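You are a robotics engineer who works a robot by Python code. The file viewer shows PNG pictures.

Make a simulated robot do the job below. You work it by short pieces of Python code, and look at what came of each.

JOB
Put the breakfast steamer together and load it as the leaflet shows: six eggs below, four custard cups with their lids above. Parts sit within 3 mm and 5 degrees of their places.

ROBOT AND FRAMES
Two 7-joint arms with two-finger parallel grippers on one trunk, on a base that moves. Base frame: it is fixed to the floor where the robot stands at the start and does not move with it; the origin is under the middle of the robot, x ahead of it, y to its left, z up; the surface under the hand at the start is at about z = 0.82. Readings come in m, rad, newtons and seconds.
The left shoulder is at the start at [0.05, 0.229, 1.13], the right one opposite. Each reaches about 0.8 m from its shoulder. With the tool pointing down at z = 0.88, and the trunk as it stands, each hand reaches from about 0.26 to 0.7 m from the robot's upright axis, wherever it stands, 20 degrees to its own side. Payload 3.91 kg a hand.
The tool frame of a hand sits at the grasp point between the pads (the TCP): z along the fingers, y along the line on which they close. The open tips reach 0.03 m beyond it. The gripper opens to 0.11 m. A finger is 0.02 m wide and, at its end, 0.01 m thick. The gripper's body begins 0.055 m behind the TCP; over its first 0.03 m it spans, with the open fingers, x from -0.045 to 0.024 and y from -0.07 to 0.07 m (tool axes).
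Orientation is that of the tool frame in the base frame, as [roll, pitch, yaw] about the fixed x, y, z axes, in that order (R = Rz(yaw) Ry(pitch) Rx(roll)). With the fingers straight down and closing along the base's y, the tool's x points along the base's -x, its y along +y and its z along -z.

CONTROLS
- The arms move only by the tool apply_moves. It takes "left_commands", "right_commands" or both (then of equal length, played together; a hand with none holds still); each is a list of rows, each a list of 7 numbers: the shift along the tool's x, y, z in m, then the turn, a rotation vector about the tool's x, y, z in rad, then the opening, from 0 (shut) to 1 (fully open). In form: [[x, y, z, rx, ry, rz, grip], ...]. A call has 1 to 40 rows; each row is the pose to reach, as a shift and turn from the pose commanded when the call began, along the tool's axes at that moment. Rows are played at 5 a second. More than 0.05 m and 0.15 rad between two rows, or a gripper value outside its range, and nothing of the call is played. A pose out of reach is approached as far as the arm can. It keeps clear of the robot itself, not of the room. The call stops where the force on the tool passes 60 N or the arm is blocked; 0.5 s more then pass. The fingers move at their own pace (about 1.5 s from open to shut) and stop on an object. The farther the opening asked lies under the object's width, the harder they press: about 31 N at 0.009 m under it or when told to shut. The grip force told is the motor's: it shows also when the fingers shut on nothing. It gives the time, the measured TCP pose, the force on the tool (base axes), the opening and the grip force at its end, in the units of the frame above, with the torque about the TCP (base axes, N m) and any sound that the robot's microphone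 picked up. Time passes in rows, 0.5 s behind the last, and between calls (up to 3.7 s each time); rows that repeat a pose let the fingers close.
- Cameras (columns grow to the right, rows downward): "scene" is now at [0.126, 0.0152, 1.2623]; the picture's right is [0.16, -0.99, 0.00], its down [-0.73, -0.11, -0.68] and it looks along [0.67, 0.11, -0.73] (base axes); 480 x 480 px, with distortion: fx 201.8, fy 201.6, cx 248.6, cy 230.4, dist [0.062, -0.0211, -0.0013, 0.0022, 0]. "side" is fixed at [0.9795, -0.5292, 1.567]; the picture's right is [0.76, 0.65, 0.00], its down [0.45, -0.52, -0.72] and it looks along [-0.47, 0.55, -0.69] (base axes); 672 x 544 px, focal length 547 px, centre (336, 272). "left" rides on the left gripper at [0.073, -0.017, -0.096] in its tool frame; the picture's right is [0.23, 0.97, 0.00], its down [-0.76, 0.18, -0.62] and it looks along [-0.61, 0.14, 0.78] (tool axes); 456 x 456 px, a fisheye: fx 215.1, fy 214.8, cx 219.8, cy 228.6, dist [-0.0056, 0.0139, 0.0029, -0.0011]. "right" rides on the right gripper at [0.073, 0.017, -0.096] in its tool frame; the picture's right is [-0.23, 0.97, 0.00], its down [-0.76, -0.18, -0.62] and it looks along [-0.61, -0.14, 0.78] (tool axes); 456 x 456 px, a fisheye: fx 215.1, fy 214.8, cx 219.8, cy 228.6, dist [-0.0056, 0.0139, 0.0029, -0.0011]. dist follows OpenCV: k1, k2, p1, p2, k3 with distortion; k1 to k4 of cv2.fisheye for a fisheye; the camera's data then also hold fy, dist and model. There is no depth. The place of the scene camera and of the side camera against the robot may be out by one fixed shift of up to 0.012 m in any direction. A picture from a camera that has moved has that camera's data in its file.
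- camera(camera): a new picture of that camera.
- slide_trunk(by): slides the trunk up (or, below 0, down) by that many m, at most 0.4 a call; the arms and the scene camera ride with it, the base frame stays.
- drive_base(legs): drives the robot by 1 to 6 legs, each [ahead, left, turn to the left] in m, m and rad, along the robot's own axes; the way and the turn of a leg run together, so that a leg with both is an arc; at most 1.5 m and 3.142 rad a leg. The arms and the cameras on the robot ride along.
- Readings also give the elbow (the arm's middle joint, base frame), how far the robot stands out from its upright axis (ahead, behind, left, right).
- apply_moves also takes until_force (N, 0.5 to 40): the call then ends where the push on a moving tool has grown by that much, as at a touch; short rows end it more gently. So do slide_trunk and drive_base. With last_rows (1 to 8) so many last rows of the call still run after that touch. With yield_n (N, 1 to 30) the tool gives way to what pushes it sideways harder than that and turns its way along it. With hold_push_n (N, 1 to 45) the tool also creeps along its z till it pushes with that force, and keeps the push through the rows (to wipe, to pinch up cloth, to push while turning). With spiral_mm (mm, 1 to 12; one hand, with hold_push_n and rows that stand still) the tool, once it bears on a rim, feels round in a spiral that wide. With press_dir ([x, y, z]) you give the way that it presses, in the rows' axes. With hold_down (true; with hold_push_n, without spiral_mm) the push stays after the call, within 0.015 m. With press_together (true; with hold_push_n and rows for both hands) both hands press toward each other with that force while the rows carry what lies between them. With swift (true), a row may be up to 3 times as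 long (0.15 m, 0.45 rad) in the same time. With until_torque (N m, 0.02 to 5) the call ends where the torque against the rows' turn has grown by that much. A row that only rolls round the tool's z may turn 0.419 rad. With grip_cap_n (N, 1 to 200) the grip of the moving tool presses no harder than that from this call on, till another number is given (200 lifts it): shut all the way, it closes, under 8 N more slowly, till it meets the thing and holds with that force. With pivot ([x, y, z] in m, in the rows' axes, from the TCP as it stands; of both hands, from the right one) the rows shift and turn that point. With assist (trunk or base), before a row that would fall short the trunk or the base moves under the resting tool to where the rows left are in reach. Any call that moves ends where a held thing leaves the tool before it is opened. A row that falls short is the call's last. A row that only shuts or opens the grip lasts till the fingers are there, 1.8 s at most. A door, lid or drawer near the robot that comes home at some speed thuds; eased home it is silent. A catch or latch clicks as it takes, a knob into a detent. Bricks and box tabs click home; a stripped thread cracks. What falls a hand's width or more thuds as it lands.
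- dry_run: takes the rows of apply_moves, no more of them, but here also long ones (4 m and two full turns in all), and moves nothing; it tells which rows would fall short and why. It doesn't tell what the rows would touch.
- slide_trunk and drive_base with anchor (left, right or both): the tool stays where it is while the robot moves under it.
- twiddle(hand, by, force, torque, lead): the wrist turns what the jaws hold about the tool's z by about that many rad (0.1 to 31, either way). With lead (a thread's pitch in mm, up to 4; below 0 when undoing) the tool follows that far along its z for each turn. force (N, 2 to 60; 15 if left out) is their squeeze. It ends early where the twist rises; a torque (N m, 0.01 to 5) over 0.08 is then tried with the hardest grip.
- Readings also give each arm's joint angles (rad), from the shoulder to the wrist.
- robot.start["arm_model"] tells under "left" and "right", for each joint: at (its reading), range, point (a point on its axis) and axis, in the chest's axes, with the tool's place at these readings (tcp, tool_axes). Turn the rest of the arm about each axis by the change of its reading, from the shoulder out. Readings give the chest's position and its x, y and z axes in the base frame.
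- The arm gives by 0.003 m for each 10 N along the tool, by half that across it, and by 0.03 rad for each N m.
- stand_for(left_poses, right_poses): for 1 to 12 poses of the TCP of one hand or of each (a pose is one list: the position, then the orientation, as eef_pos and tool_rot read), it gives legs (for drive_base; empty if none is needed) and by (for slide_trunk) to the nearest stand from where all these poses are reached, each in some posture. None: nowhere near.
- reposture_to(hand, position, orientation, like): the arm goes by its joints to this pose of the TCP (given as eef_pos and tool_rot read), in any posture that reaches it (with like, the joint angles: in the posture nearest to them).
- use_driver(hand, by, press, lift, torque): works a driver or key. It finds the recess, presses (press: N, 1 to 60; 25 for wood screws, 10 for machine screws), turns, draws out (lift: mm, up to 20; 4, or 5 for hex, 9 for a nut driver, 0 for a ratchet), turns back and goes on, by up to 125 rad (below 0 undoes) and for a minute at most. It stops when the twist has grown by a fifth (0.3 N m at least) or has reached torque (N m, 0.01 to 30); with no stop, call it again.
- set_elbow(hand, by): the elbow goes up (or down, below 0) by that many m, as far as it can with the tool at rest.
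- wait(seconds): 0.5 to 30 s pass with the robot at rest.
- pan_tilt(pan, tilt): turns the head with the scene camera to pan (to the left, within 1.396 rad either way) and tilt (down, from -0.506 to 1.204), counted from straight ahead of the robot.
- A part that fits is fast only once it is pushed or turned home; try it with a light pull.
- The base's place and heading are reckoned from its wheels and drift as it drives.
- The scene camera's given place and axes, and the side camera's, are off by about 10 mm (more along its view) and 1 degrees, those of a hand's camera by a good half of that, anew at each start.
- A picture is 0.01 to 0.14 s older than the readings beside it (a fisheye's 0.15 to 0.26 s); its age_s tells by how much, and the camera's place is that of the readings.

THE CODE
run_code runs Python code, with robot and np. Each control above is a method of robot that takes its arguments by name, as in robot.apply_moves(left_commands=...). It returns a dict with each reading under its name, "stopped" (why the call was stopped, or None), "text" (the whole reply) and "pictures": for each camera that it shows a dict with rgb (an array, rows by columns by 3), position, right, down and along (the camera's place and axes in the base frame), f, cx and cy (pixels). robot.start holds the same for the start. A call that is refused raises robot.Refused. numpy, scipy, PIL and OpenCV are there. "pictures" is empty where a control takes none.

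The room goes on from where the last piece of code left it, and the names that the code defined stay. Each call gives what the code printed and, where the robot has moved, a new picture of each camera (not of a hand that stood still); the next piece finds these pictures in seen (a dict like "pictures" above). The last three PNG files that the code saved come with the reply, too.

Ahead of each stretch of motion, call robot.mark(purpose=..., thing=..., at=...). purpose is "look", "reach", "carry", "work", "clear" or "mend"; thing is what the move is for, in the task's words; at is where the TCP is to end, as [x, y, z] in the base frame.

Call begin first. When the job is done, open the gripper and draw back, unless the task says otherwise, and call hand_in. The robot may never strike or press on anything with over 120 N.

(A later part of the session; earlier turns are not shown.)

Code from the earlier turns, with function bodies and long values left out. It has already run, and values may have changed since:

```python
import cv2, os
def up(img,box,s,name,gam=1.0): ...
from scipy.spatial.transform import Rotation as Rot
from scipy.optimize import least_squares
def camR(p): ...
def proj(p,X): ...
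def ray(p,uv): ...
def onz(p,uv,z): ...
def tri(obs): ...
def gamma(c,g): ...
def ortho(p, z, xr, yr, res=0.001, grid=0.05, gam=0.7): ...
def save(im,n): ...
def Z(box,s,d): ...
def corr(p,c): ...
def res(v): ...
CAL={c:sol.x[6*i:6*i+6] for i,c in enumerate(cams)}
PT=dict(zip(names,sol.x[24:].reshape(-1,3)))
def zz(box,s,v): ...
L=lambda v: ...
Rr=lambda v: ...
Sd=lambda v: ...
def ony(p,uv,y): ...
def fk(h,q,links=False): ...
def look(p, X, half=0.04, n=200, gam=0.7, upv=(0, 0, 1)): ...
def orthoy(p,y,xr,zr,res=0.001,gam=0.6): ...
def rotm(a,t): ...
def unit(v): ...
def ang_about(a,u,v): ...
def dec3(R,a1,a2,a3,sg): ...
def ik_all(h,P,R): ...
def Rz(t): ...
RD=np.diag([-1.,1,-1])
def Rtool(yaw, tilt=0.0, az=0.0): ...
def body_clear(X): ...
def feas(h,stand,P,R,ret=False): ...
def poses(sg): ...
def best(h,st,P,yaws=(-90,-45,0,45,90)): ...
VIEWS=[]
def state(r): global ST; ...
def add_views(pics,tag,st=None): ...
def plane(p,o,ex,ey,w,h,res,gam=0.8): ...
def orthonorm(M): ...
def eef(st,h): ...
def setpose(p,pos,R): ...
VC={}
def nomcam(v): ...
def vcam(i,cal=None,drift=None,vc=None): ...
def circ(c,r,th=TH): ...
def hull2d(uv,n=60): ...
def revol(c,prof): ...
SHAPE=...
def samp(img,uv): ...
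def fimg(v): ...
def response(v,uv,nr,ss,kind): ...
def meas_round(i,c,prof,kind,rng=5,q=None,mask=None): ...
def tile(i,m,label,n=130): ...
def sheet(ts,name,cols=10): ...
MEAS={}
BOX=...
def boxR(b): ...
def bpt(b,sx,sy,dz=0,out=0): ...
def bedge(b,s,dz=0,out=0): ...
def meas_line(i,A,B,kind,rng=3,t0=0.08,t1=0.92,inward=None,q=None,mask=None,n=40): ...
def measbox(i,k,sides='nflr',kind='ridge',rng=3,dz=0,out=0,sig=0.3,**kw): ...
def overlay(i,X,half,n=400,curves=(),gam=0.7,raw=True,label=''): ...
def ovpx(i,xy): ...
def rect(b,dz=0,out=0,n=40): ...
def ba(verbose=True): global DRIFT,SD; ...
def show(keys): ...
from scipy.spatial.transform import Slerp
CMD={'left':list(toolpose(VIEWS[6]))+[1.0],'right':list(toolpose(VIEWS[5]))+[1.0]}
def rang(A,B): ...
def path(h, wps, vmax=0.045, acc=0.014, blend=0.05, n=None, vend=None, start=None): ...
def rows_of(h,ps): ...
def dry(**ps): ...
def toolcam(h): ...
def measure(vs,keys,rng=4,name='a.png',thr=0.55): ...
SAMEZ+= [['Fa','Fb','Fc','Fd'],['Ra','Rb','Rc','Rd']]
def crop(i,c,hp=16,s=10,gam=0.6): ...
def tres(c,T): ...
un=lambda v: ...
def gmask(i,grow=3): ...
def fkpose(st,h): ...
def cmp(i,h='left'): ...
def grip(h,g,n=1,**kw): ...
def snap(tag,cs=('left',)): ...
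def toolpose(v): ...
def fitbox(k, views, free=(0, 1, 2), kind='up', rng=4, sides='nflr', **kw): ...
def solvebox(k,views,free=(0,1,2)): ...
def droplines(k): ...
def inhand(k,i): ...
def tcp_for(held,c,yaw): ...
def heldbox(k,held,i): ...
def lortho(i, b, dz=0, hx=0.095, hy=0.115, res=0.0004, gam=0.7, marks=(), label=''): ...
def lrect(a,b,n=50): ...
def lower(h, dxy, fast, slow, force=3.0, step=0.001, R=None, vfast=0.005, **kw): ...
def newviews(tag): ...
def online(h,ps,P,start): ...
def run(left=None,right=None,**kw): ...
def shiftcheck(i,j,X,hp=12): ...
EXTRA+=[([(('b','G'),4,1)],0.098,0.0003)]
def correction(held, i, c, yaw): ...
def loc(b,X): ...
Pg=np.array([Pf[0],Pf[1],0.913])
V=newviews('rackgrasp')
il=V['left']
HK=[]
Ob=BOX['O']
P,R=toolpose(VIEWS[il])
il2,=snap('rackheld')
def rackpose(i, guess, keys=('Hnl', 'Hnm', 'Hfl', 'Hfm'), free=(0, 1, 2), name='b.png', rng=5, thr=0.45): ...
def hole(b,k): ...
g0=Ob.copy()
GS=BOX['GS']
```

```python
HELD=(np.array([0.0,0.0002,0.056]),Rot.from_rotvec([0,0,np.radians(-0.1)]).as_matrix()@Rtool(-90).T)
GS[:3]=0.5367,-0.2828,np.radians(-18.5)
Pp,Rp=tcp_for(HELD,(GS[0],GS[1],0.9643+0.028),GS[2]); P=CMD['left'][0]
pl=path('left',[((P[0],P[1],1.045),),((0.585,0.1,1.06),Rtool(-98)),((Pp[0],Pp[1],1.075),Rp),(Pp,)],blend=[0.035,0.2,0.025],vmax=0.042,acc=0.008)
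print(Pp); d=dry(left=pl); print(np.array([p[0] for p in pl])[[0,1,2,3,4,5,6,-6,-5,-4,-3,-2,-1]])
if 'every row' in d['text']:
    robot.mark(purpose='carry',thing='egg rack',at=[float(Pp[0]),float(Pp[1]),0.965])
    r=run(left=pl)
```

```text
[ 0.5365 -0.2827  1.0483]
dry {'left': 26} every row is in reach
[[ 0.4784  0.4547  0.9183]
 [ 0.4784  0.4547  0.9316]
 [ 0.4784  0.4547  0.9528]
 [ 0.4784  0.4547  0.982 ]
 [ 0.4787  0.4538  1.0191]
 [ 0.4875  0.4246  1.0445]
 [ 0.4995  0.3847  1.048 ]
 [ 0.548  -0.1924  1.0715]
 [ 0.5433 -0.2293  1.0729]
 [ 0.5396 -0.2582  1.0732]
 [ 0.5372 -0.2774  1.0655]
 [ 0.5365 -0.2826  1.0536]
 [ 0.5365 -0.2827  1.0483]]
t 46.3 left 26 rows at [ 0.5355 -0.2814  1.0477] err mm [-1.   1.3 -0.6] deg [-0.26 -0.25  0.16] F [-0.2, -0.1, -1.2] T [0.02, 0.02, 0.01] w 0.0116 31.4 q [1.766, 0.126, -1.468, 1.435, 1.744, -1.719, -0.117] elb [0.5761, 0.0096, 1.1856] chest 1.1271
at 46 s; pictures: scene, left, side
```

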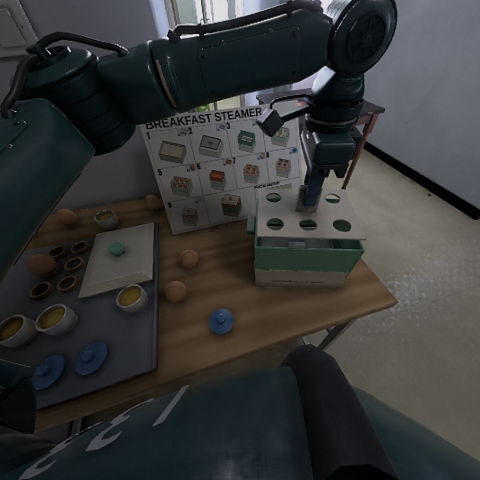

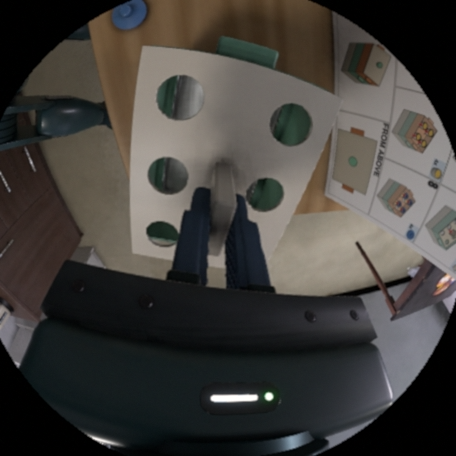

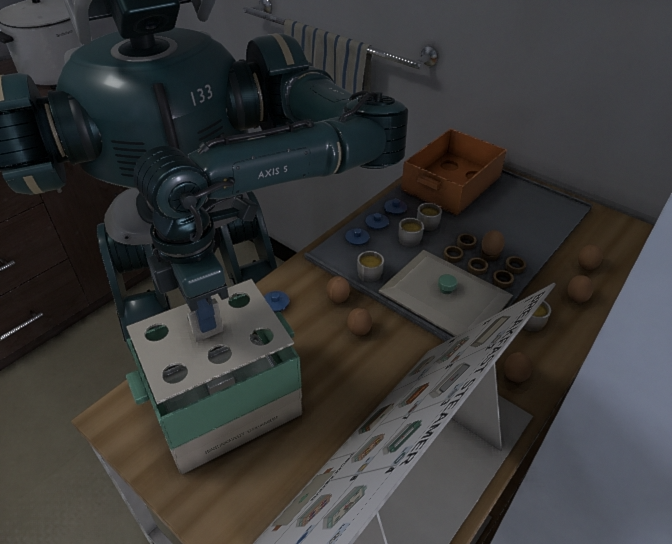

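```python
V=newviews('rackhover'); il=V['left']; cmp(il)
heldbox('R',HELD,il); BOX['R'][3:5]=0.0695,0.0925; show(['R']); print('kin offset',loc(GS,bpt(BOX['R'],0,0))*1e3)
Rk=BOX['R'].copy()
measbox(il,'R','nfl','up',4,mask=gmask(il)); solvebox('R',[il],(0,1,2,3,4)); inhand('R',il)
Rv=rackpose([V['side'],V['right'],V['scene']],Rk,HK,(0,1,2,5),thr=0.6,rng=2); print('outside cams offset',loc(GS,bpt(Rv,0,0))*1e3)
print([shiftcheck(44,V['side'],bpt(Ob,*s)) for s in((1,1),(-1,-1),(1,-1))])
sheet([lortho(V[c],GS,Rk[5]-GS[5],marks=[lrect(0.0695,0.0925)]+[circ([0.039*sx,0.06*sy,0],0.015) for sx in(-1,1) for sy in(-1,0,1)]) for c in ('scene','left','side','right')],'a.png',2)
droplines('R')
```

```text
rackhover {'scene': 46, 'right': 47, 'left': 48, 'side': 49}
48 fused [ 0.5358 -0.2817  1.048 ] eef- [-0.3  0.3 -0.3] fk- [ 0.  -0.  -0.3] [0.06 0.05 0.02] cmd- [ 0.7 -1.   0.3] [ 0.22  0.22 -0.12]
R [ 0.5362 -0.282 ] yaw -18.38 [0.0695 0.0925 0.992 ] [-0.1 -0.3] sd [0. 0. 0. 0. 0. 0.]
kin offset [-0.731   0.5777 27.7367]
R [ 0.5367 -0.2817] yaw -18.56 [0.0707 0.093  0.992 ] [-0.14 -0.28] res [ 0.  -0.  -0.2  0.1  0.1 -0.1] [(48, 'n'), (48, 'f'), (48, 'l')]
in hand [0.0005 0.0006 0.056 ] [ 0.   -0.    0.08]
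rack [ 0.5371 -0.2819] yaw -18.75 0.9932425252259693 [ 0.3 -0.2  0.1 -0.3  0.5 -0.5  0.2 -0.6  0.2 -0.6 -1.3 -0.1 -1.1  0.2 -1.2  0.1 -0.8  0.1 -0.9  0.1 -0.2 -0.1  0.   0.   0.2 -0.3  0.2  0.   0.2 -1.1  0.
  0.  -0.3  0.1]
outside cams offset [ 0.0513  0.9871 28.9425]
[(array([-1.24, -0.08], dtype=float32), 0.71), (array([13.29, -9.19], dtype=float32), 0.53), (array([-0.27,  0.51], dtype=float32), 0.53)]
at 46 s; pictures: b.png, a.png
```

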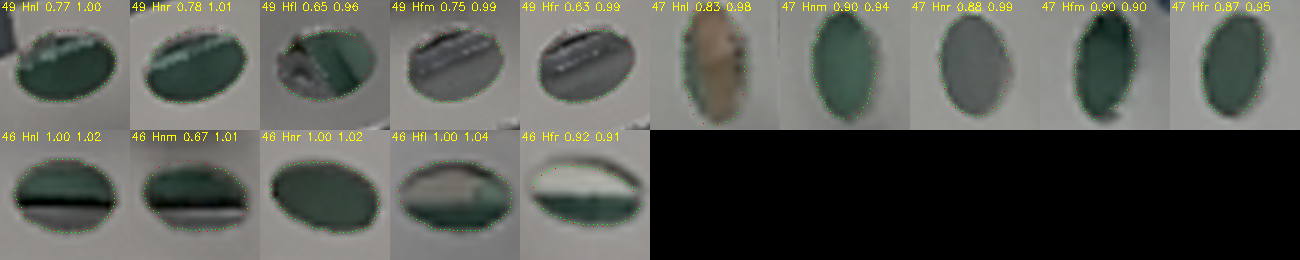

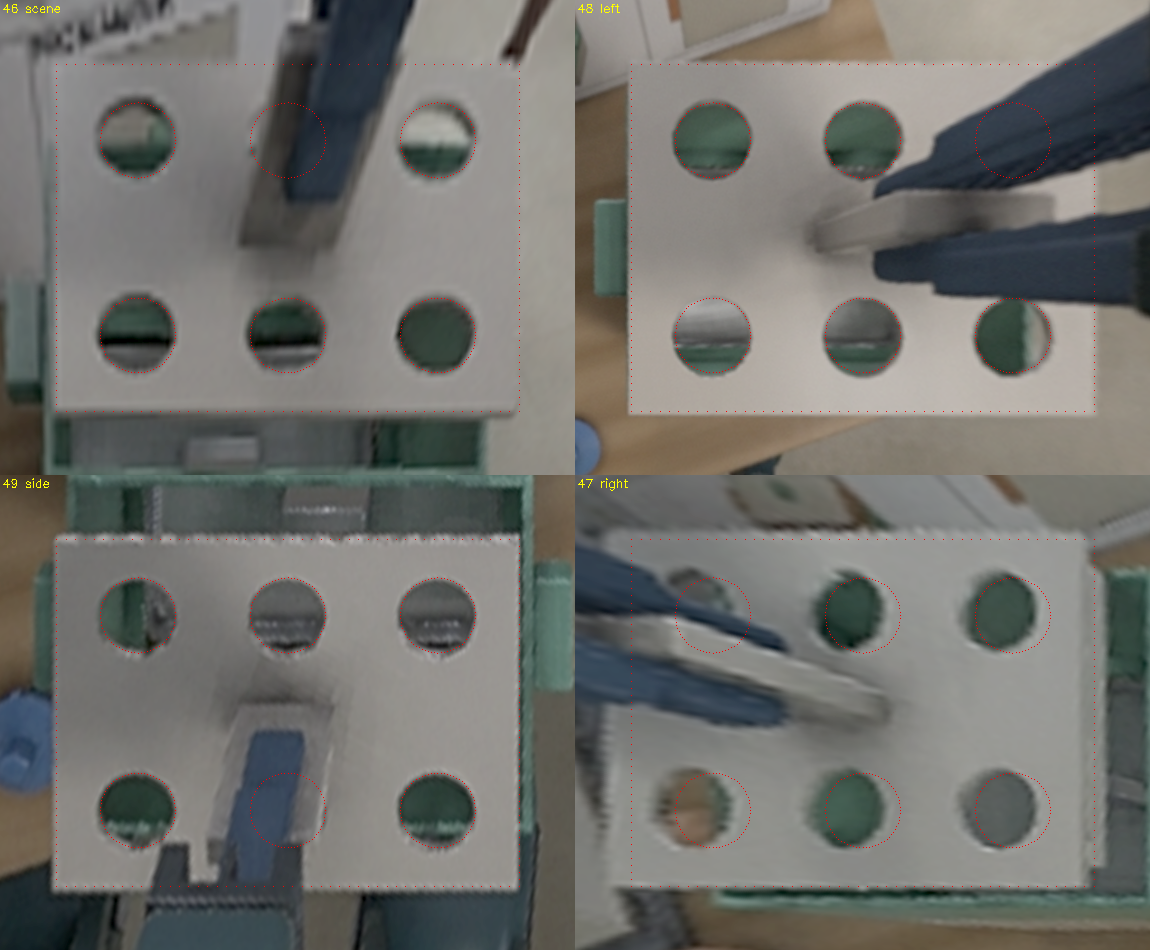

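```python
def lower2(h,dxy,segs,force=4.0,R=None,**kw):
    # segs: (depth to reach, step per row); a guarded straight descent
    P,R0,g=CMD[h]; R=R0 if R is None else R; sl=Slerp([0,1],Rot.from_matrix([R0,R])); zs=[]; z=0
    for to,step in segs:
        n=max(1,int(np.ceil((to-z)/step-1e-6))); zs+=list(np.linspace(z,to,n+1)[1:]); z=to
    ps=[(P+np.array([dxy[0]*min(1,(k+1)/2),dxy[1]*min(1,(k+1)/2),-z]),sl(min(1,(k+1)/2)).as_matrix(),g) for k,z in enumerate(zs)]
    return run(**{h:ps},until_force=force,**kw)
d=Rz(GS[2])@[0.0001,-0.0005,0]
robot.mark(purpose='carry',thing='egg rack',at=[0.5365,-0.283,0.967])
r=lower2('left',d[:2],[(0.009,0.0045),(0.03,0.0023),(0.074,0.005),(0.092,0.0013)])
```

```text
t 53.7 left 35 rows at [ 0.5367 -0.284   0.9608] err mm [ 0.3 -0.8  0. ] deg [-0.17  0.02  0.05] F [0.4, 0.1, 0.1] T [-0.03, 0.11, 0.04] w 0.0116 30.5 q [1.628, 0.145, -1.571, 1.497, 1.625, -1.581, -0.094] elb [0.5855, 0.0177, 1.1452] chest 1.1273
STOPPED stopped in row 34 (left hand): the force on the tool changed by as much as was asked; the commanded pose now lies on the row's line, as far along as the tool got
at 54 s; pictures: scene, left, side
```

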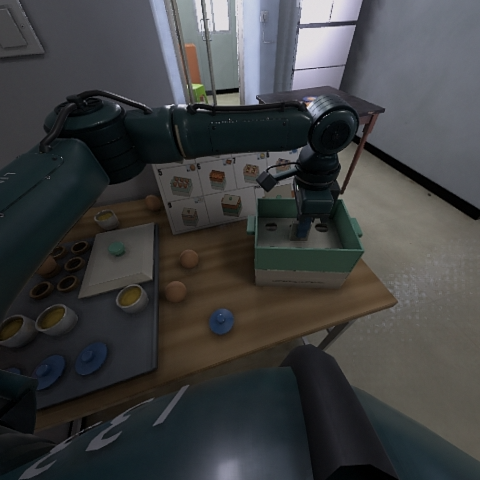

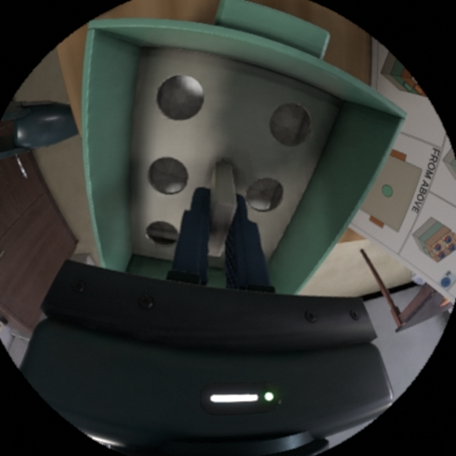

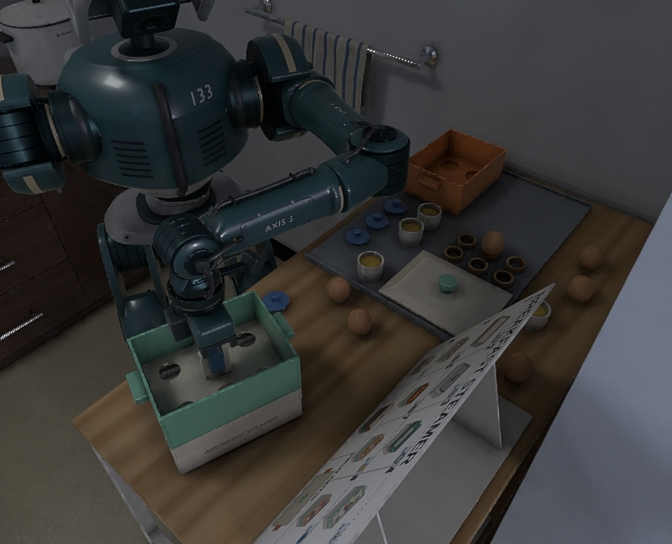

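```python
V=newviews('rackdown'); il=V['left']; cmp(il)
measbox(il,'GS','nf','edge',4,mask=gmask(il)); measbox(il,'GS','l','edge',3,mask=gmask(il),t0=0.02,t1=0.28)
EXTRA+=[([(('b','G'),j,1),(('b','GS'),j,-1)],0,0.0002) for j in (3,4)]
ba(False); show(['GS','B']); GS=BOX['GS']
heldbox('R',HELD,il); RK=rackpose(il,BOX['R'],('Hnl','Hfl','Hnm','Hfm'),(0,1,2,5)); print(loc(GS,bpt(RK,0,0))*1e3)
def toolplane(i,x=0.0095,yr=(-0.08,0.08),zr=(-0.06,0.035),res=0.00015,gam=0.45,it=None):
    q=vcam(i); P,R=toolpose(VIEWS[i if it is None else it])
    if it is None: q=toolcam('left'); P=np.zeros(3); R=np.eye(3)
    Y,Zz=np.meshgrid(np.arange(*yr,res),np.arange(*zr,res)); X=np.stack([np.full_like(Y,x),Y,Zz],-1)@R.T+P
    uv=proj(q,X).astype(np.float32); im=gamma(cv2.remap(VIEWS[i]['p']['rgb'],uv[...,0],uv[...,1],cv2.INTER_CUBIC),gam).copy()
    for y in np.arange(np.ceil(yr[0]*100)/100,yr[1],0.01):
        c=int(round((y-yr[0])/res)); im[::6,c]=(255,255,0); cv2.putText(im,'%d'%round(y*1e3),(c+2,12),0,.4,(255,255,0),1)
    for z in np.arange(np.ceil(zr[0]*100)/100,zr[1],0.01):
        c=int(round((z-zr[0])/res)); im[c,::6]=(255,255,0); cv2.putText(im,'%d'%round(z*1e3),(2,c-2),0,.4,(255,255,0),1)
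    return im
save(np.hstack([toolplane(16,yr=(-0.04,0.04)),toolplane(10,yr=(-0.05,0.05))]),'a.png')
save(np.hstack([toolplane(30,-0.0095,yr=(-0.04,0.04),it=31,gam=0.6),toolplane(18,-0.0095,yr=(-0.04,0.04),it=16,gam=0.6)]),'c.png')
```

```text
rackdown {'scene': 50, 'right': 51, 'left': 52, 'side': 53}
52 fused [ 0.5366 -0.2828  0.9605] eef- [ 0.1 -1.2  0.3] fk- [-0.4  1.1 -0.7] [ 0.05 -0.05  0.15] cmd- [-0.2 -0.4  0.3] [ 0.18  0.01 -0.13]
GS [ 0.5359 -0.2825] yaw -18.48 [0.0751 0.0981 0.963 ] [0. 0.] sd [0.4 0.5 2.3 0.3 0.2 1.1]
B [ 0.5363 -0.2825] yaw -18.27 [0.0727 0.096  0.8898] [-0.  0.] sd [0.4 0.5 1.4 0.2 0.2 1. ]
rack [ 0.5369 -0.283 ] yaw -18.48 0.9048752482050618 [-0.1 -0.1  0.1  0.   0.4  0.1 -0.2  0.   0.   0.  -0.1  0. ]
[  1.102   -0.1464 -58.0846]
at 54 s; pictures: b.png, a.png, c.png
```

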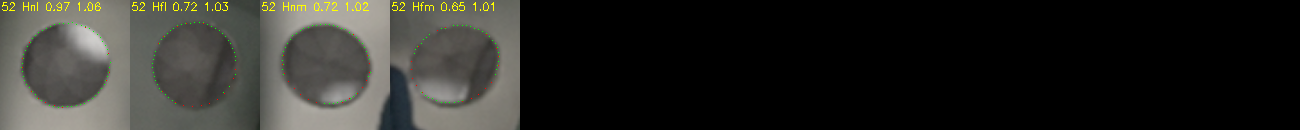

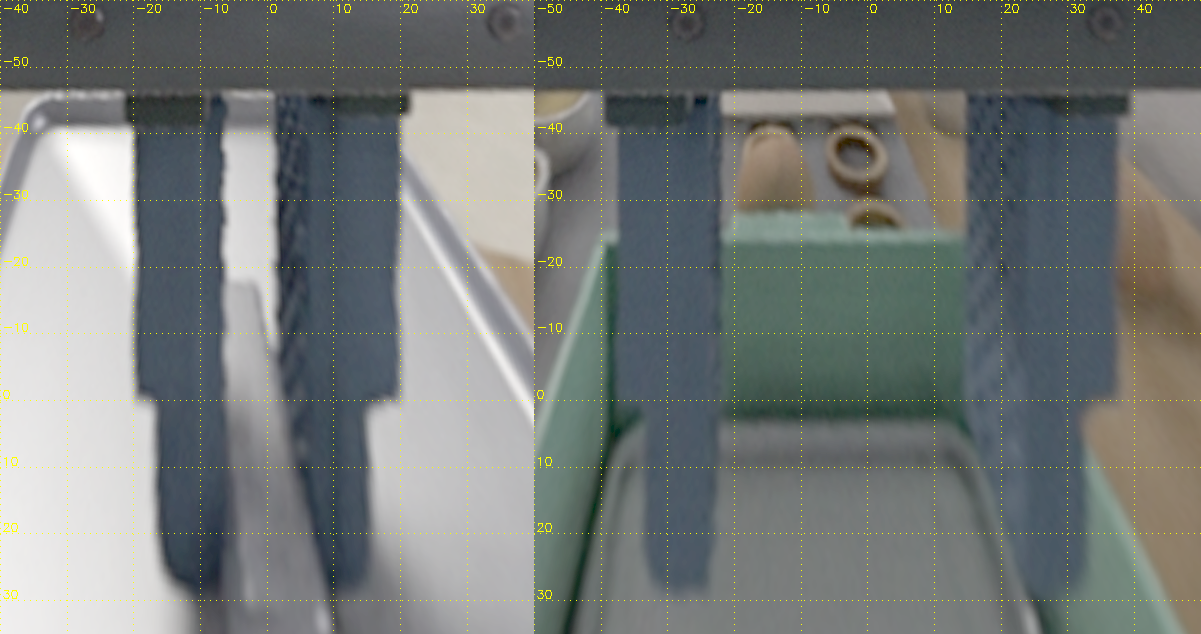

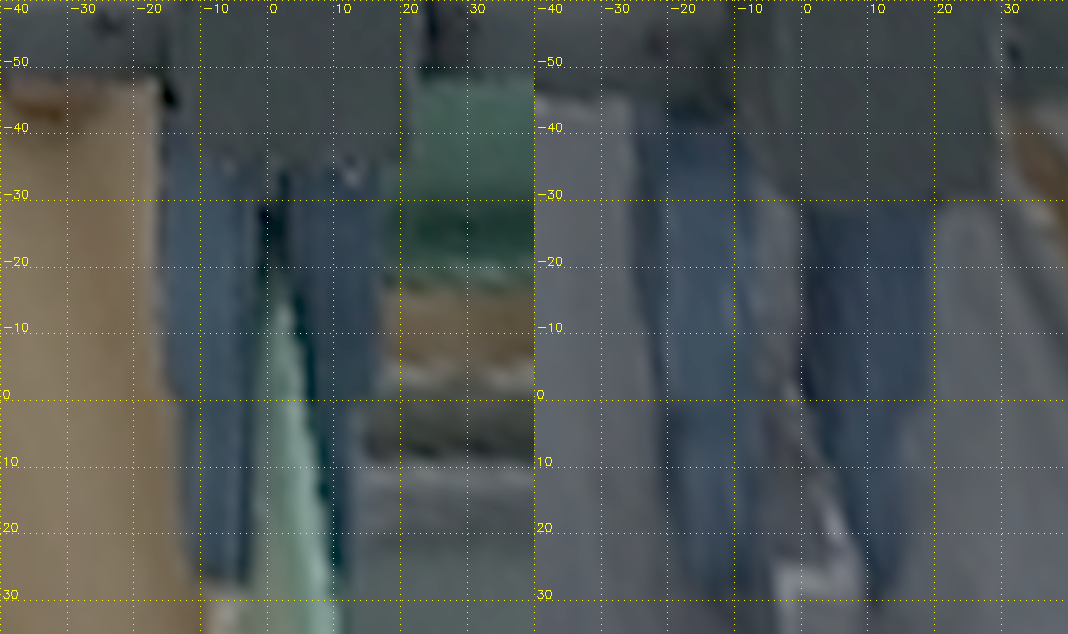

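```python
def Rlean(yaw,lean=0.):
    # lean>0: the hand's top leans toward its camera's side, about the closing line
    return Rtool(yaw)@Rot.from_rotvec([0,-np.radians(lean),0]).as_matrix()
print(Rlean(0,20)[:,2], 'camera side is',Rtool(0)[:,0])
show(['E1','E2','E3','E4','E5','E6'])
ET=np.array([0,0,0.0215]); Rg=Rlean(-25,0); Pg=PT['E2']-Rg@ET
P=CMD['left'][0]
pl=path('left',[((P[0],P[1],1.025),),((Pg[0]-0.005,Pg[1]-0.02,1.0),Rg,0.565),(Pg,)],blend=[0.02,0.05],start=(P,CMD['left'][1],0.27))
d=dry(left=pl); print(np.array([np.r_[p[0],np.degrees(Rot.from_matrix(p[1]@RD).as_rotvec()[2])] for p in pl]))
```

```text
[ 0.342   0.     -0.9397] camera side is [-1.  0.  0.]
E1 [0.5178 0.0071 0.8474] sd [0.5 0.5 1.1]
E2 [ 0.5973 -0.0275  0.8472] sd [0.5 0.5 1.1]
E3 [0.6712 0.2979 0.8611] sd [0.7 0.9 1.3]
E4 [0.8305 0.4019 0.8475] sd [0.6 0.7 1.1]
E5 [0.8527 0.3034 0.8476] sd [0.7 0.8 1.1]
E6 [0.8506 0.066  0.8475] sd [0.7 0.7 1.2]
dry {'left': 18} every row is in reach
[[   0.5364   -0.2832    0.969  -108.6   ]
 [   0.5364   -0.2832    0.9906 -108.6   ]
 [   0.5375   -0.2787    1.0206 -107.2295]
 [   0.5424   -0.258     1.0223  -99.6584]
 [   0.5475   -0.2366    1.0201  -92.0542]
 [   0.5526   -0.2151    1.0178  -84.45  ]
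 [   0.5577   -0.1937    1.0155  -76.8459]
 [   0.5627   -0.1723    1.0132  -69.2417]
 [   0.5678   -0.1508    1.011   -61.6376]
 [   0.5729   -0.1294    1.0087  -54.0334]
 [   0.578    -0.1079    1.0064  -46.4293]
 [   0.583    -0.0865    1.0041  -38.8251]
 [   0.5884   -0.0641    0.9971  -31.2209]
 [   0.5925   -0.0469    0.9757  -25.    ]
 [   0.5948   -0.0373    0.9329  -25.    ]
 [   0.5962   -0.032     0.8981  -25.    ]
 [   0.597    -0.0287    0.8767  -25.    ]
 [   0.5973   -0.0275    0.8687  -25.    ]]
at 54 s; pictures: scene, side
```

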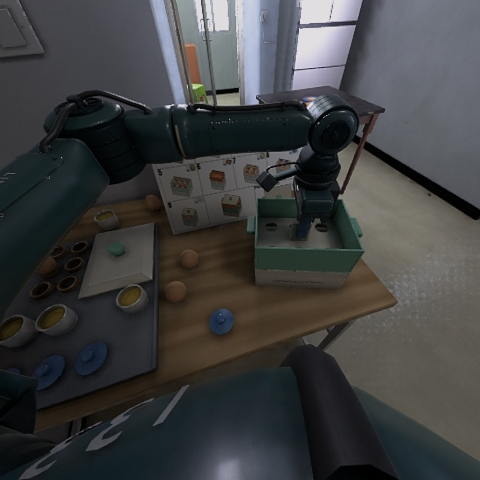

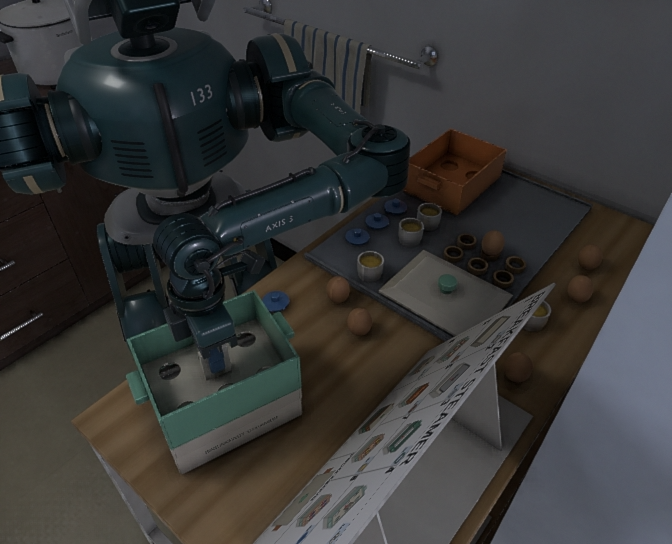

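```python
pl=path('left',[((P[0],P[1],1.025),),((Pg[0],Pg[1],1.0),Rg,0.565),(Pg,)],blend=[0.02,0.045],start=(P,CMD['left'][1],0.27))
robot.mark(purpose='clear',thing='egg rack',at=[float(P[0]),float(P[1]),1.025])
r=grip('left',0.27)
robot.mark(purpose='reach',thing='egg',at=Pg.tolist())
r=run(left=pl)
```

```text
t 54.2 left 1 rows at [ 0.5368 -0.284   0.9607] err mm [ 0.4 -0.8 -0.1] deg [-0.17  0.02  0.11] F [0.5, 0.6, -0.3] T [0.02, 0.0, 0.01] w 0.0292 0.2 q [1.628, 0.145, -1.571, 1.497, 1.625, -1.581, -0.096] elb [0.5855, 0.0177, 1.1452] chest 1.1274
['left_mean force: [-0.13, -0.25, 0.25]']
t 58.4 left 18 rows at [ 0.5965 -0.0277  0.8671] err mm [-0.8 -0.2 -1.6] deg [-0.01  0.07  0.21] F [-0.5, -0.4, 0.5] T [0.01, -0.01, -0.02] w 0.062 0.1 q [1.482, 0.981, -1.712, 2.065, 1.424, -1.405, 1.112] elb [0.5699, 0.2651, 1.1118] chest 1.13
at 58 s; pictures: scene, left, side
```

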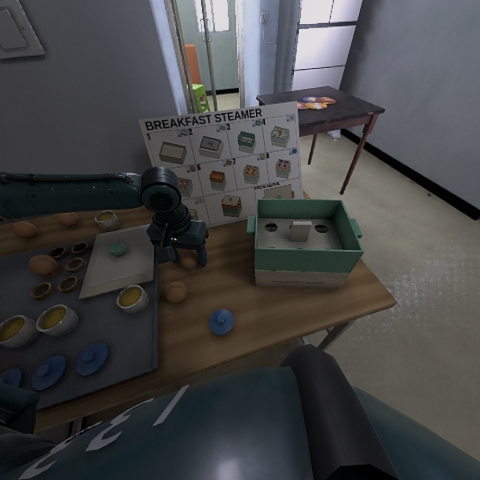

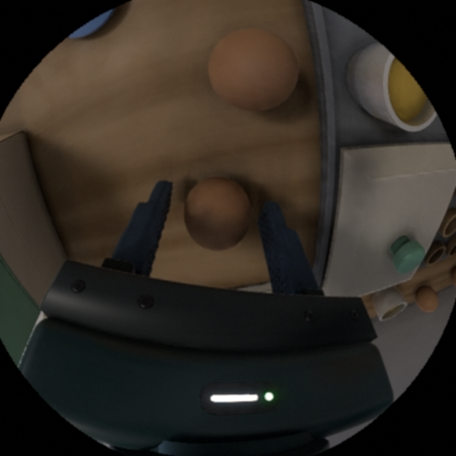

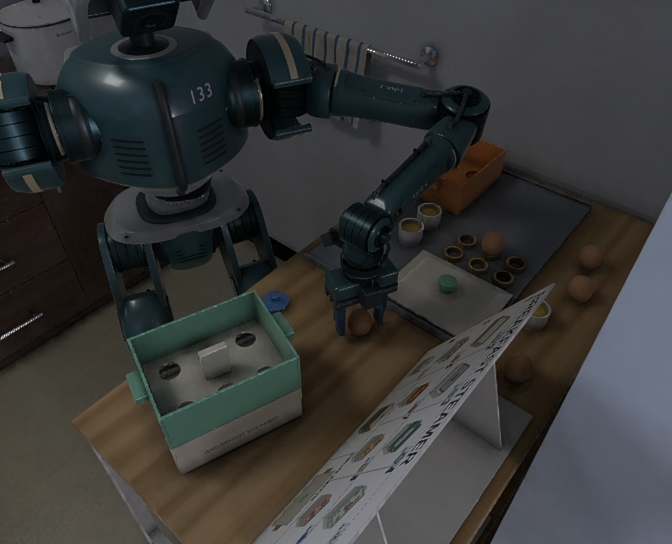

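```python
V=newviews('E2grasp'); il=V['left']; cmp(il)
def eggprof(a,c): return [(a*np.cos(t),c*np.sin(t)) for t in np.linspace(-1.55,1.55,61)]
SHAPE['E']=(eggprof(0.0215,0.027),'edge')
measure([il],['E1','E2','E6','E5','CD','CC'],4,'b.png',0.45)
def eggres(q,uv,c,ax,a,cl):
    # distance (m) of each sight ray from the ellipsoid's surface
    M=(np.eye(3)-np.outer(ax,ax))/a+np.outer(ax,ax)/cl; d=unit(ray(q,uv)@M); o=(q['position']-c)@M
    return (np.linalg.norm(np.cross(d,o),axis=1)-1)*a/np.linalg.norm(q['position']-c)*q['f']
ba(False); show(['E1','E2','E5','E6','CD'])
for k in ('E1','E2'):
    obs=[(vcam(i),m['raw']) for (i,kk),m in MEAS.items() if kk==k]
    f=lambda x:np.concatenate([eggres(q,uv,x[:3],np.array([0,0,1.]),x[3],x[4]) for q,uv in obs])
    s=least_squares(f,np.r_[PT[k],0.0215,0.027],x_scale=1e-3,loss='soft_l1',f_scale=0.4); print(k,s.x,np.std(s.fun))
def intool(i,X):
    q=vcam(i); qt=toolcam('left'); return qt['position']+camR(qt)@(camR(q).T@(np.asarray(X)-q['position']))
print('egg in tool',intool(il,PT['E2'])*1e3)
sheet([overlay(il,PT[k],0.032,500,[MEAS[(il,k)]['pts']],gam=0.5) for k in('E1','E2')],'a.png',2)
```

```text
E2grasp {'scene': 54, 'right': 55, 'left': 56, 'side': 57}
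56 fused [ 0.5969 -0.0276  0.8674] eef- [-0.4 -0.1 -0.3] fk- [-0.3 -0.8  0.9] [-0.04 -0.    0.07] cmd- [0.3 0.1 1.3] [ 0.01 -0.01 -0.2 ]
E1 [0.5181 0.007  0.8475] sd [0.4 0.4 1.1]
E2 [ 0.5975 -0.0275  0.8473] sd [0.5 0.4 1.1]
E5 [0.8524 0.3039 0.8477] sd [0.7 0.7 1.1]
E6 [0.8508 0.0661 0.8477] sd [0.7 0.7 1.1]
CD [0.8145 0.1941 0.8592] sd [1.9 1.2 1.5]
E1 [0.5181 0.007  0.8474 0.0214 0.0269] 0.2738121911757824
E2 [ 0.5974 -0.0275  0.8473  0.0213  0.0273] 0.416768971215517
egg in tool [-1.0411  0.4069 19.8469]
at 58 s; pictures: b.png, a.png
```

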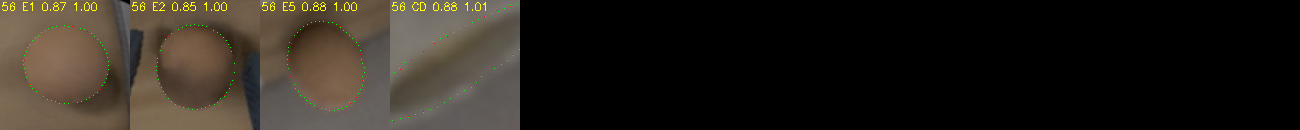

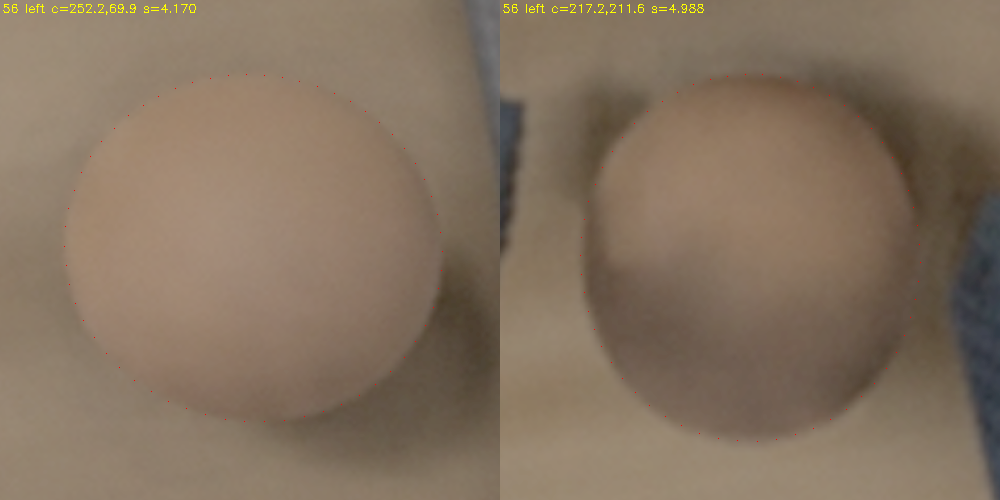

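```python
MEAS.pop((il,'CD'),None)
SHAPE['E']=(eggprof(0.0214,0.027),'edge')
robot.mark(purpose='reach',thing='egg',at=Pg.tolist())
r=grip('left',0.0,grip_cap_n=7)
def eggheld(i,guess,zfix=None,name='b.png'):
    # the held egg's centre in the tool frame, from its outline in the hand camera
    P,R=toolpose(VIEWS[i]); q=corr(nomcam(VIEWS[i]),CAL['left']); c=P+R@guess
    m=meas_round(i,c,*SHAPE['E'],rng=4,q=q,mask=gmask(i,2))
    f=lambda x:np.r_[eggres(q,m['raw'],x,np.array([0,0,1.]),0.0214,0.027),(x[2]-c[2])/0.0005]
    s=least_squares(f,c,x_scale=1e-3,loss='soft_l1',f_scale=0.4); t=R.T@(s.x-P)
    sheet([tile(i,m,'%.2f %.2f'%(m['inl'],m['scale']),260)],name,1); print('egg in tool',(t*1e3).round(2),'inl',round(m['inl'],2),'rms',np.std(s.fun).round(2)); return t
t0=eggheld(il,intool(il,PT['E2']))
i2,=snap('E2held'); EH=eggheld(i2,t0)
```

```text
t 60.2 left 1 rows at [ 0.5966 -0.0278  0.8673] err mm [-0.7 -0.3 -1.4] deg [-0.03  0.01  0.21] F [0.0, 0.5, 0.4] T [-0.01, 0.02, -0.01] w 0.0419 7.9 q [1.482, 0.981, -1.712, 2.065, 1.424, -1.405, 1.112] elb [0.5699, 0.2651, 1.1118] chest 1.13
['left_mean force: [0.18, 0.02, -0.02]']
egg in tool [-0.96  0.3  19.64] inl 0.87 rms 0.22
view 58 left E2held
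egg in tool [-0.13  0.18 19.83] inl 0.5 rms 0.22
at 60 s; pictures: scene, left, side, b.png
```

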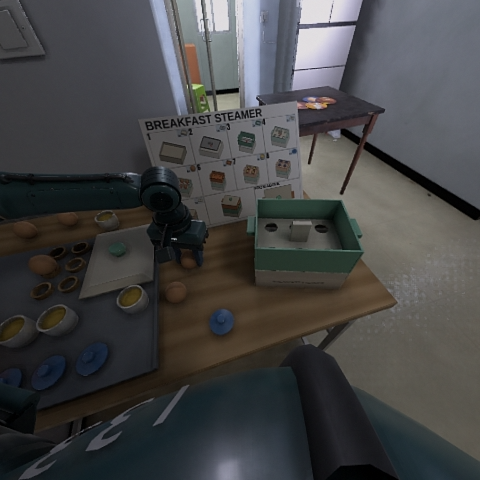

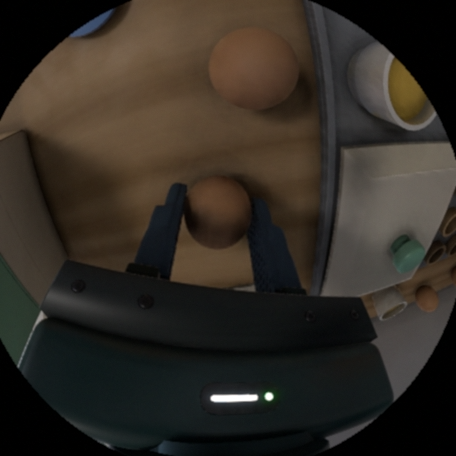

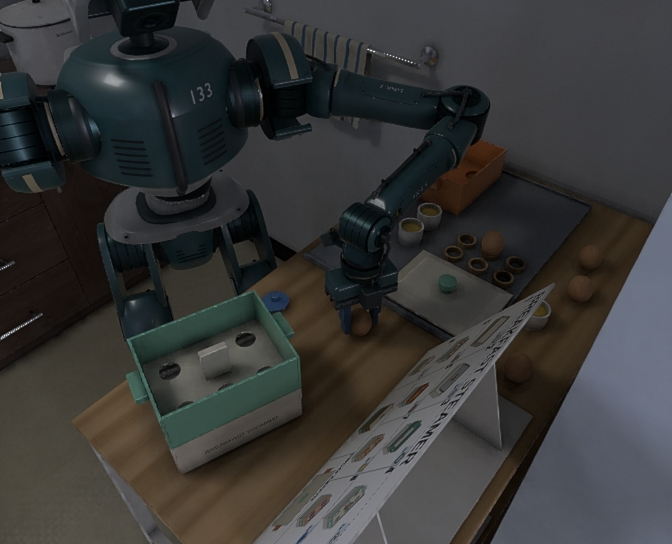

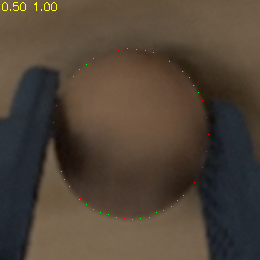

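```python
SEAT=0.0192
def eggtarget(k,R,eh,up=0.): return hole(RK,k)+[0,0,SEAT+up]-R@eh
Rp=Rlean(-18.5,0); Pp=eggtarget('Hnm',Rp,EH,0.008); P=CMD['left'][0]
pl=path('left',[((P[0],P[1],1.03),),((Pp[0],Pp[1],1.04),Rp),(Pp,)],blend=[0.06,0.025],vmax=0.04,acc=0.011)
print(np.array([p[0] for p in pl]))
robot.mark(purpose='carry',thing='egg',at=(Pp-[0,0,0.008]).tolist())
r=run(left=pl)
```

```text
[[ 0.5973 -0.0275  0.8749]
 [ 0.5973 -0.0275  0.891 ]
 [ 0.5973 -0.0275  0.9172]
 [ 0.5973 -0.0275  0.9529]
 [ 0.5961 -0.0305  0.9907]
 [ 0.587  -0.053   1.0191]
 [ 0.5736 -0.0865  1.0309]
 [ 0.5595 -0.1218  1.0339]
 [ 0.5453 -0.1572  1.0353]
 [ 0.5311 -0.1926  1.0368]
 [ 0.5169 -0.228   1.0382]
 [ 0.5031 -0.2625  1.0331]
 [ 0.4998 -0.2708  1.0004]
 [ 0.4998 -0.2708  0.9742]
 [ 0.4998 -0.2708  0.958 ]
 [ 0.4998 -0.2708  0.9519]]
t 63.7 left 16 rows at [ 0.5002 -0.2702  0.9505] err mm [ 0.4  0.6 -1.4] deg [-0.16 -0.19  0.02] F [-0.6, -0.7, -0.7] T [-0.02, 0.02, -0.02] w 0.0419 7.7 q [1.686, 0.154, -1.649, 1.639, 1.677, -1.501, 1.599] elb [0.5855, 0.0186, 1.1574] chest 1.1256
at 64 s; pictures: scene, left, side
```

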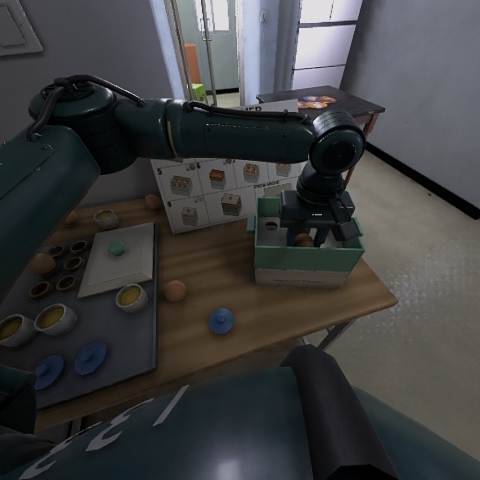

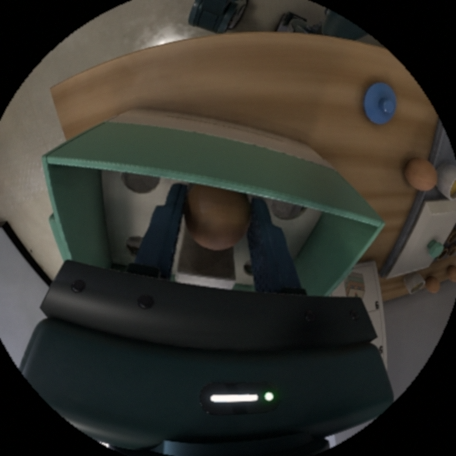

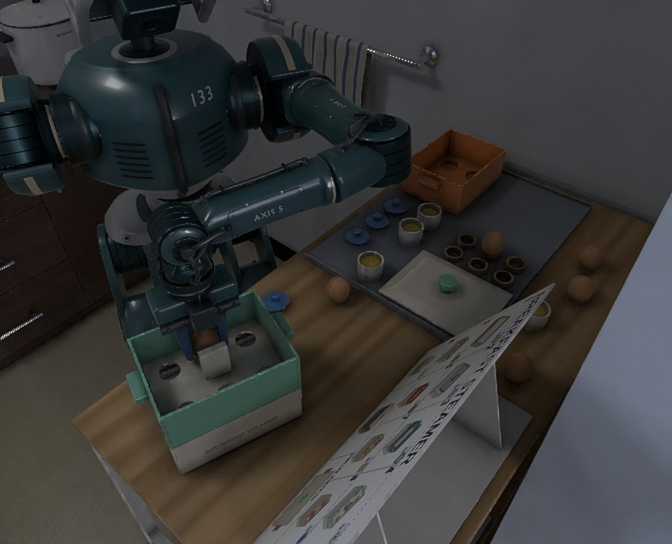

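```python
V=newviews('E2hover'); il=V['left']; cmp(il)
measbox(il,'GS','lr','edge',3,mask=gmask(il),t0=0.02,t1=0.6); measure([il],['L4','E1'],3,'b.png')
ba(False); show(['GS']); GS=BOX['GS']; print(VC[il])
holes=[circ([0.039*sx,0.06*sy,0],0.015) for sx in(-1,1) for sy in(-1,0,1)]
def eggworld(i,eh):
    q=vcam(i); qt=toolcam('left'); return q['position']+camR(q)@(camR(qt).T@(eh-qt['position']))
print('egg off hole',loc(RK,eggworld(il,EH))*1e3)
sheet([lortho(il,RK,0,0.085,0.1,0.0003,0.55,marks=holes),lortho(il,GS,0,0.085,0.1,0.0003,0.55,marks=[lrect(0.075,0.098),lrect(0.0712,0.0942)]),lortho(57,RK,0,0.085,0.1,0.0003,0.55,marks=holes),overlay(il,eggworld(il,EH),0.035,567,[hull2d(proj(vcam(il),revol(eggworld(il,EH),SHAPE['E'][0])))],gam=0.5)[:,:567]][:3],'a.png',2)
save(overlay(il,eggworld(il,EH),0.035,567,[hull2d(proj(vcam(il),revol(eggworld(il,EH),SHAPE['E'][0])))],gam=0.5),'c.png')
```

```text
E2hover {'scene': 59, 'right': 60, 'left': 61, 'side': 62}
61 fused [ 0.4999 -0.2699  0.9506] eef- [ 0.3 -0.3 -0.1] fk- [ 0.2 -0.2  0.9] [-0.04  0.06  0.05] cmd- [-0.2 -0.8  1.3] [0.14 0.2  0.01]
GS [ 0.5361 -0.2831] yaw -18.39 [0.075  0.0982 0.9632] [ 0. -0.] sd [0.4 0.4 2.2 0.3 0.2 1. ]
[ 0.001   0.0002 -0.0001  0.0002  0.0011  0.0009]
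egg off hole [-39.2046   1.9415  26.0547]
at 64 s; pictures: b.png, a.png, c.png
```

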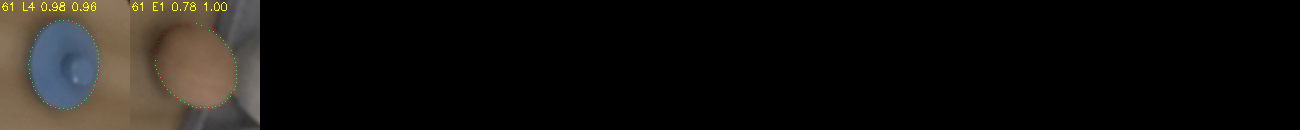

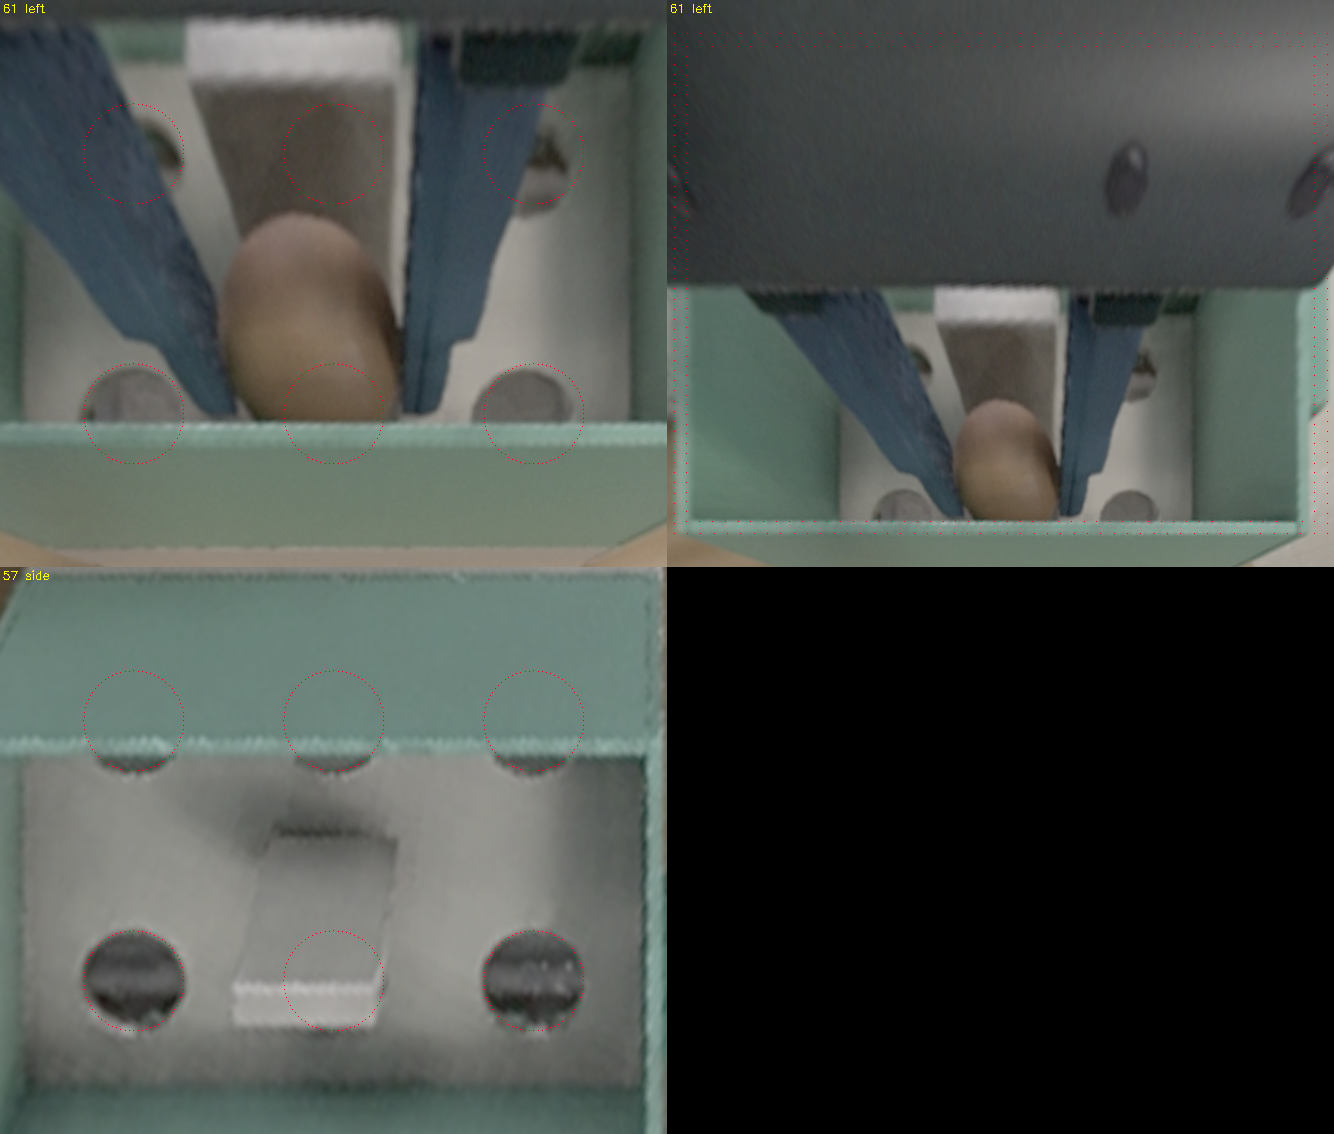

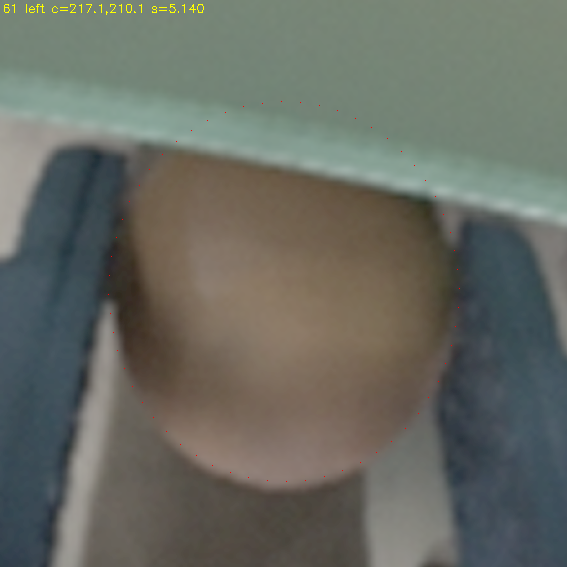

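```python
i2,=snap('E2hover2')
print(VIEWS[il]['p']['age_s'],VIEWS[i2]['p']['age_s'],VIEWS[il]['p']['position'],VIEWS[i2]['p']['position'])
for X in [bpt(GS,-1,-1),bpt(GS,-1,1),PT['L4']]: print(shiftcheck(il,i2,X,10))
sheet([lortho(i2,RK,0,0.085,0.1,0.0003,0.55,marks=holes),lortho(i2,GS,0,0.085,0.11,0.00033,0.55,marks=[lrect(0.075,0.098),lrect(0.0712,0.0942)])[:,:667].repeat(1,0)[:515].copy()][:1],'a.png',1)
save(lortho(i2,GS,0,0.085,0.11,0.0003,0.55,marks=[lrect(0.075,0.098),lrect(0.0712,0.0942)]),'b.png')
```

```text
view 63 left E2hover2
0.185 0.185 [ 0.425  -0.2624  1.0449] [ 0.425  -0.2624  1.0449]
(array([-0.25, -0.02], dtype=float32), 0.99)
(array([ 0.1 , -0.06], dtype=float32), 1.0)
(array([ 0.05, -0.1 ], dtype=float32), 1.0)
at 64 s; pictures: a.png, b.png
```

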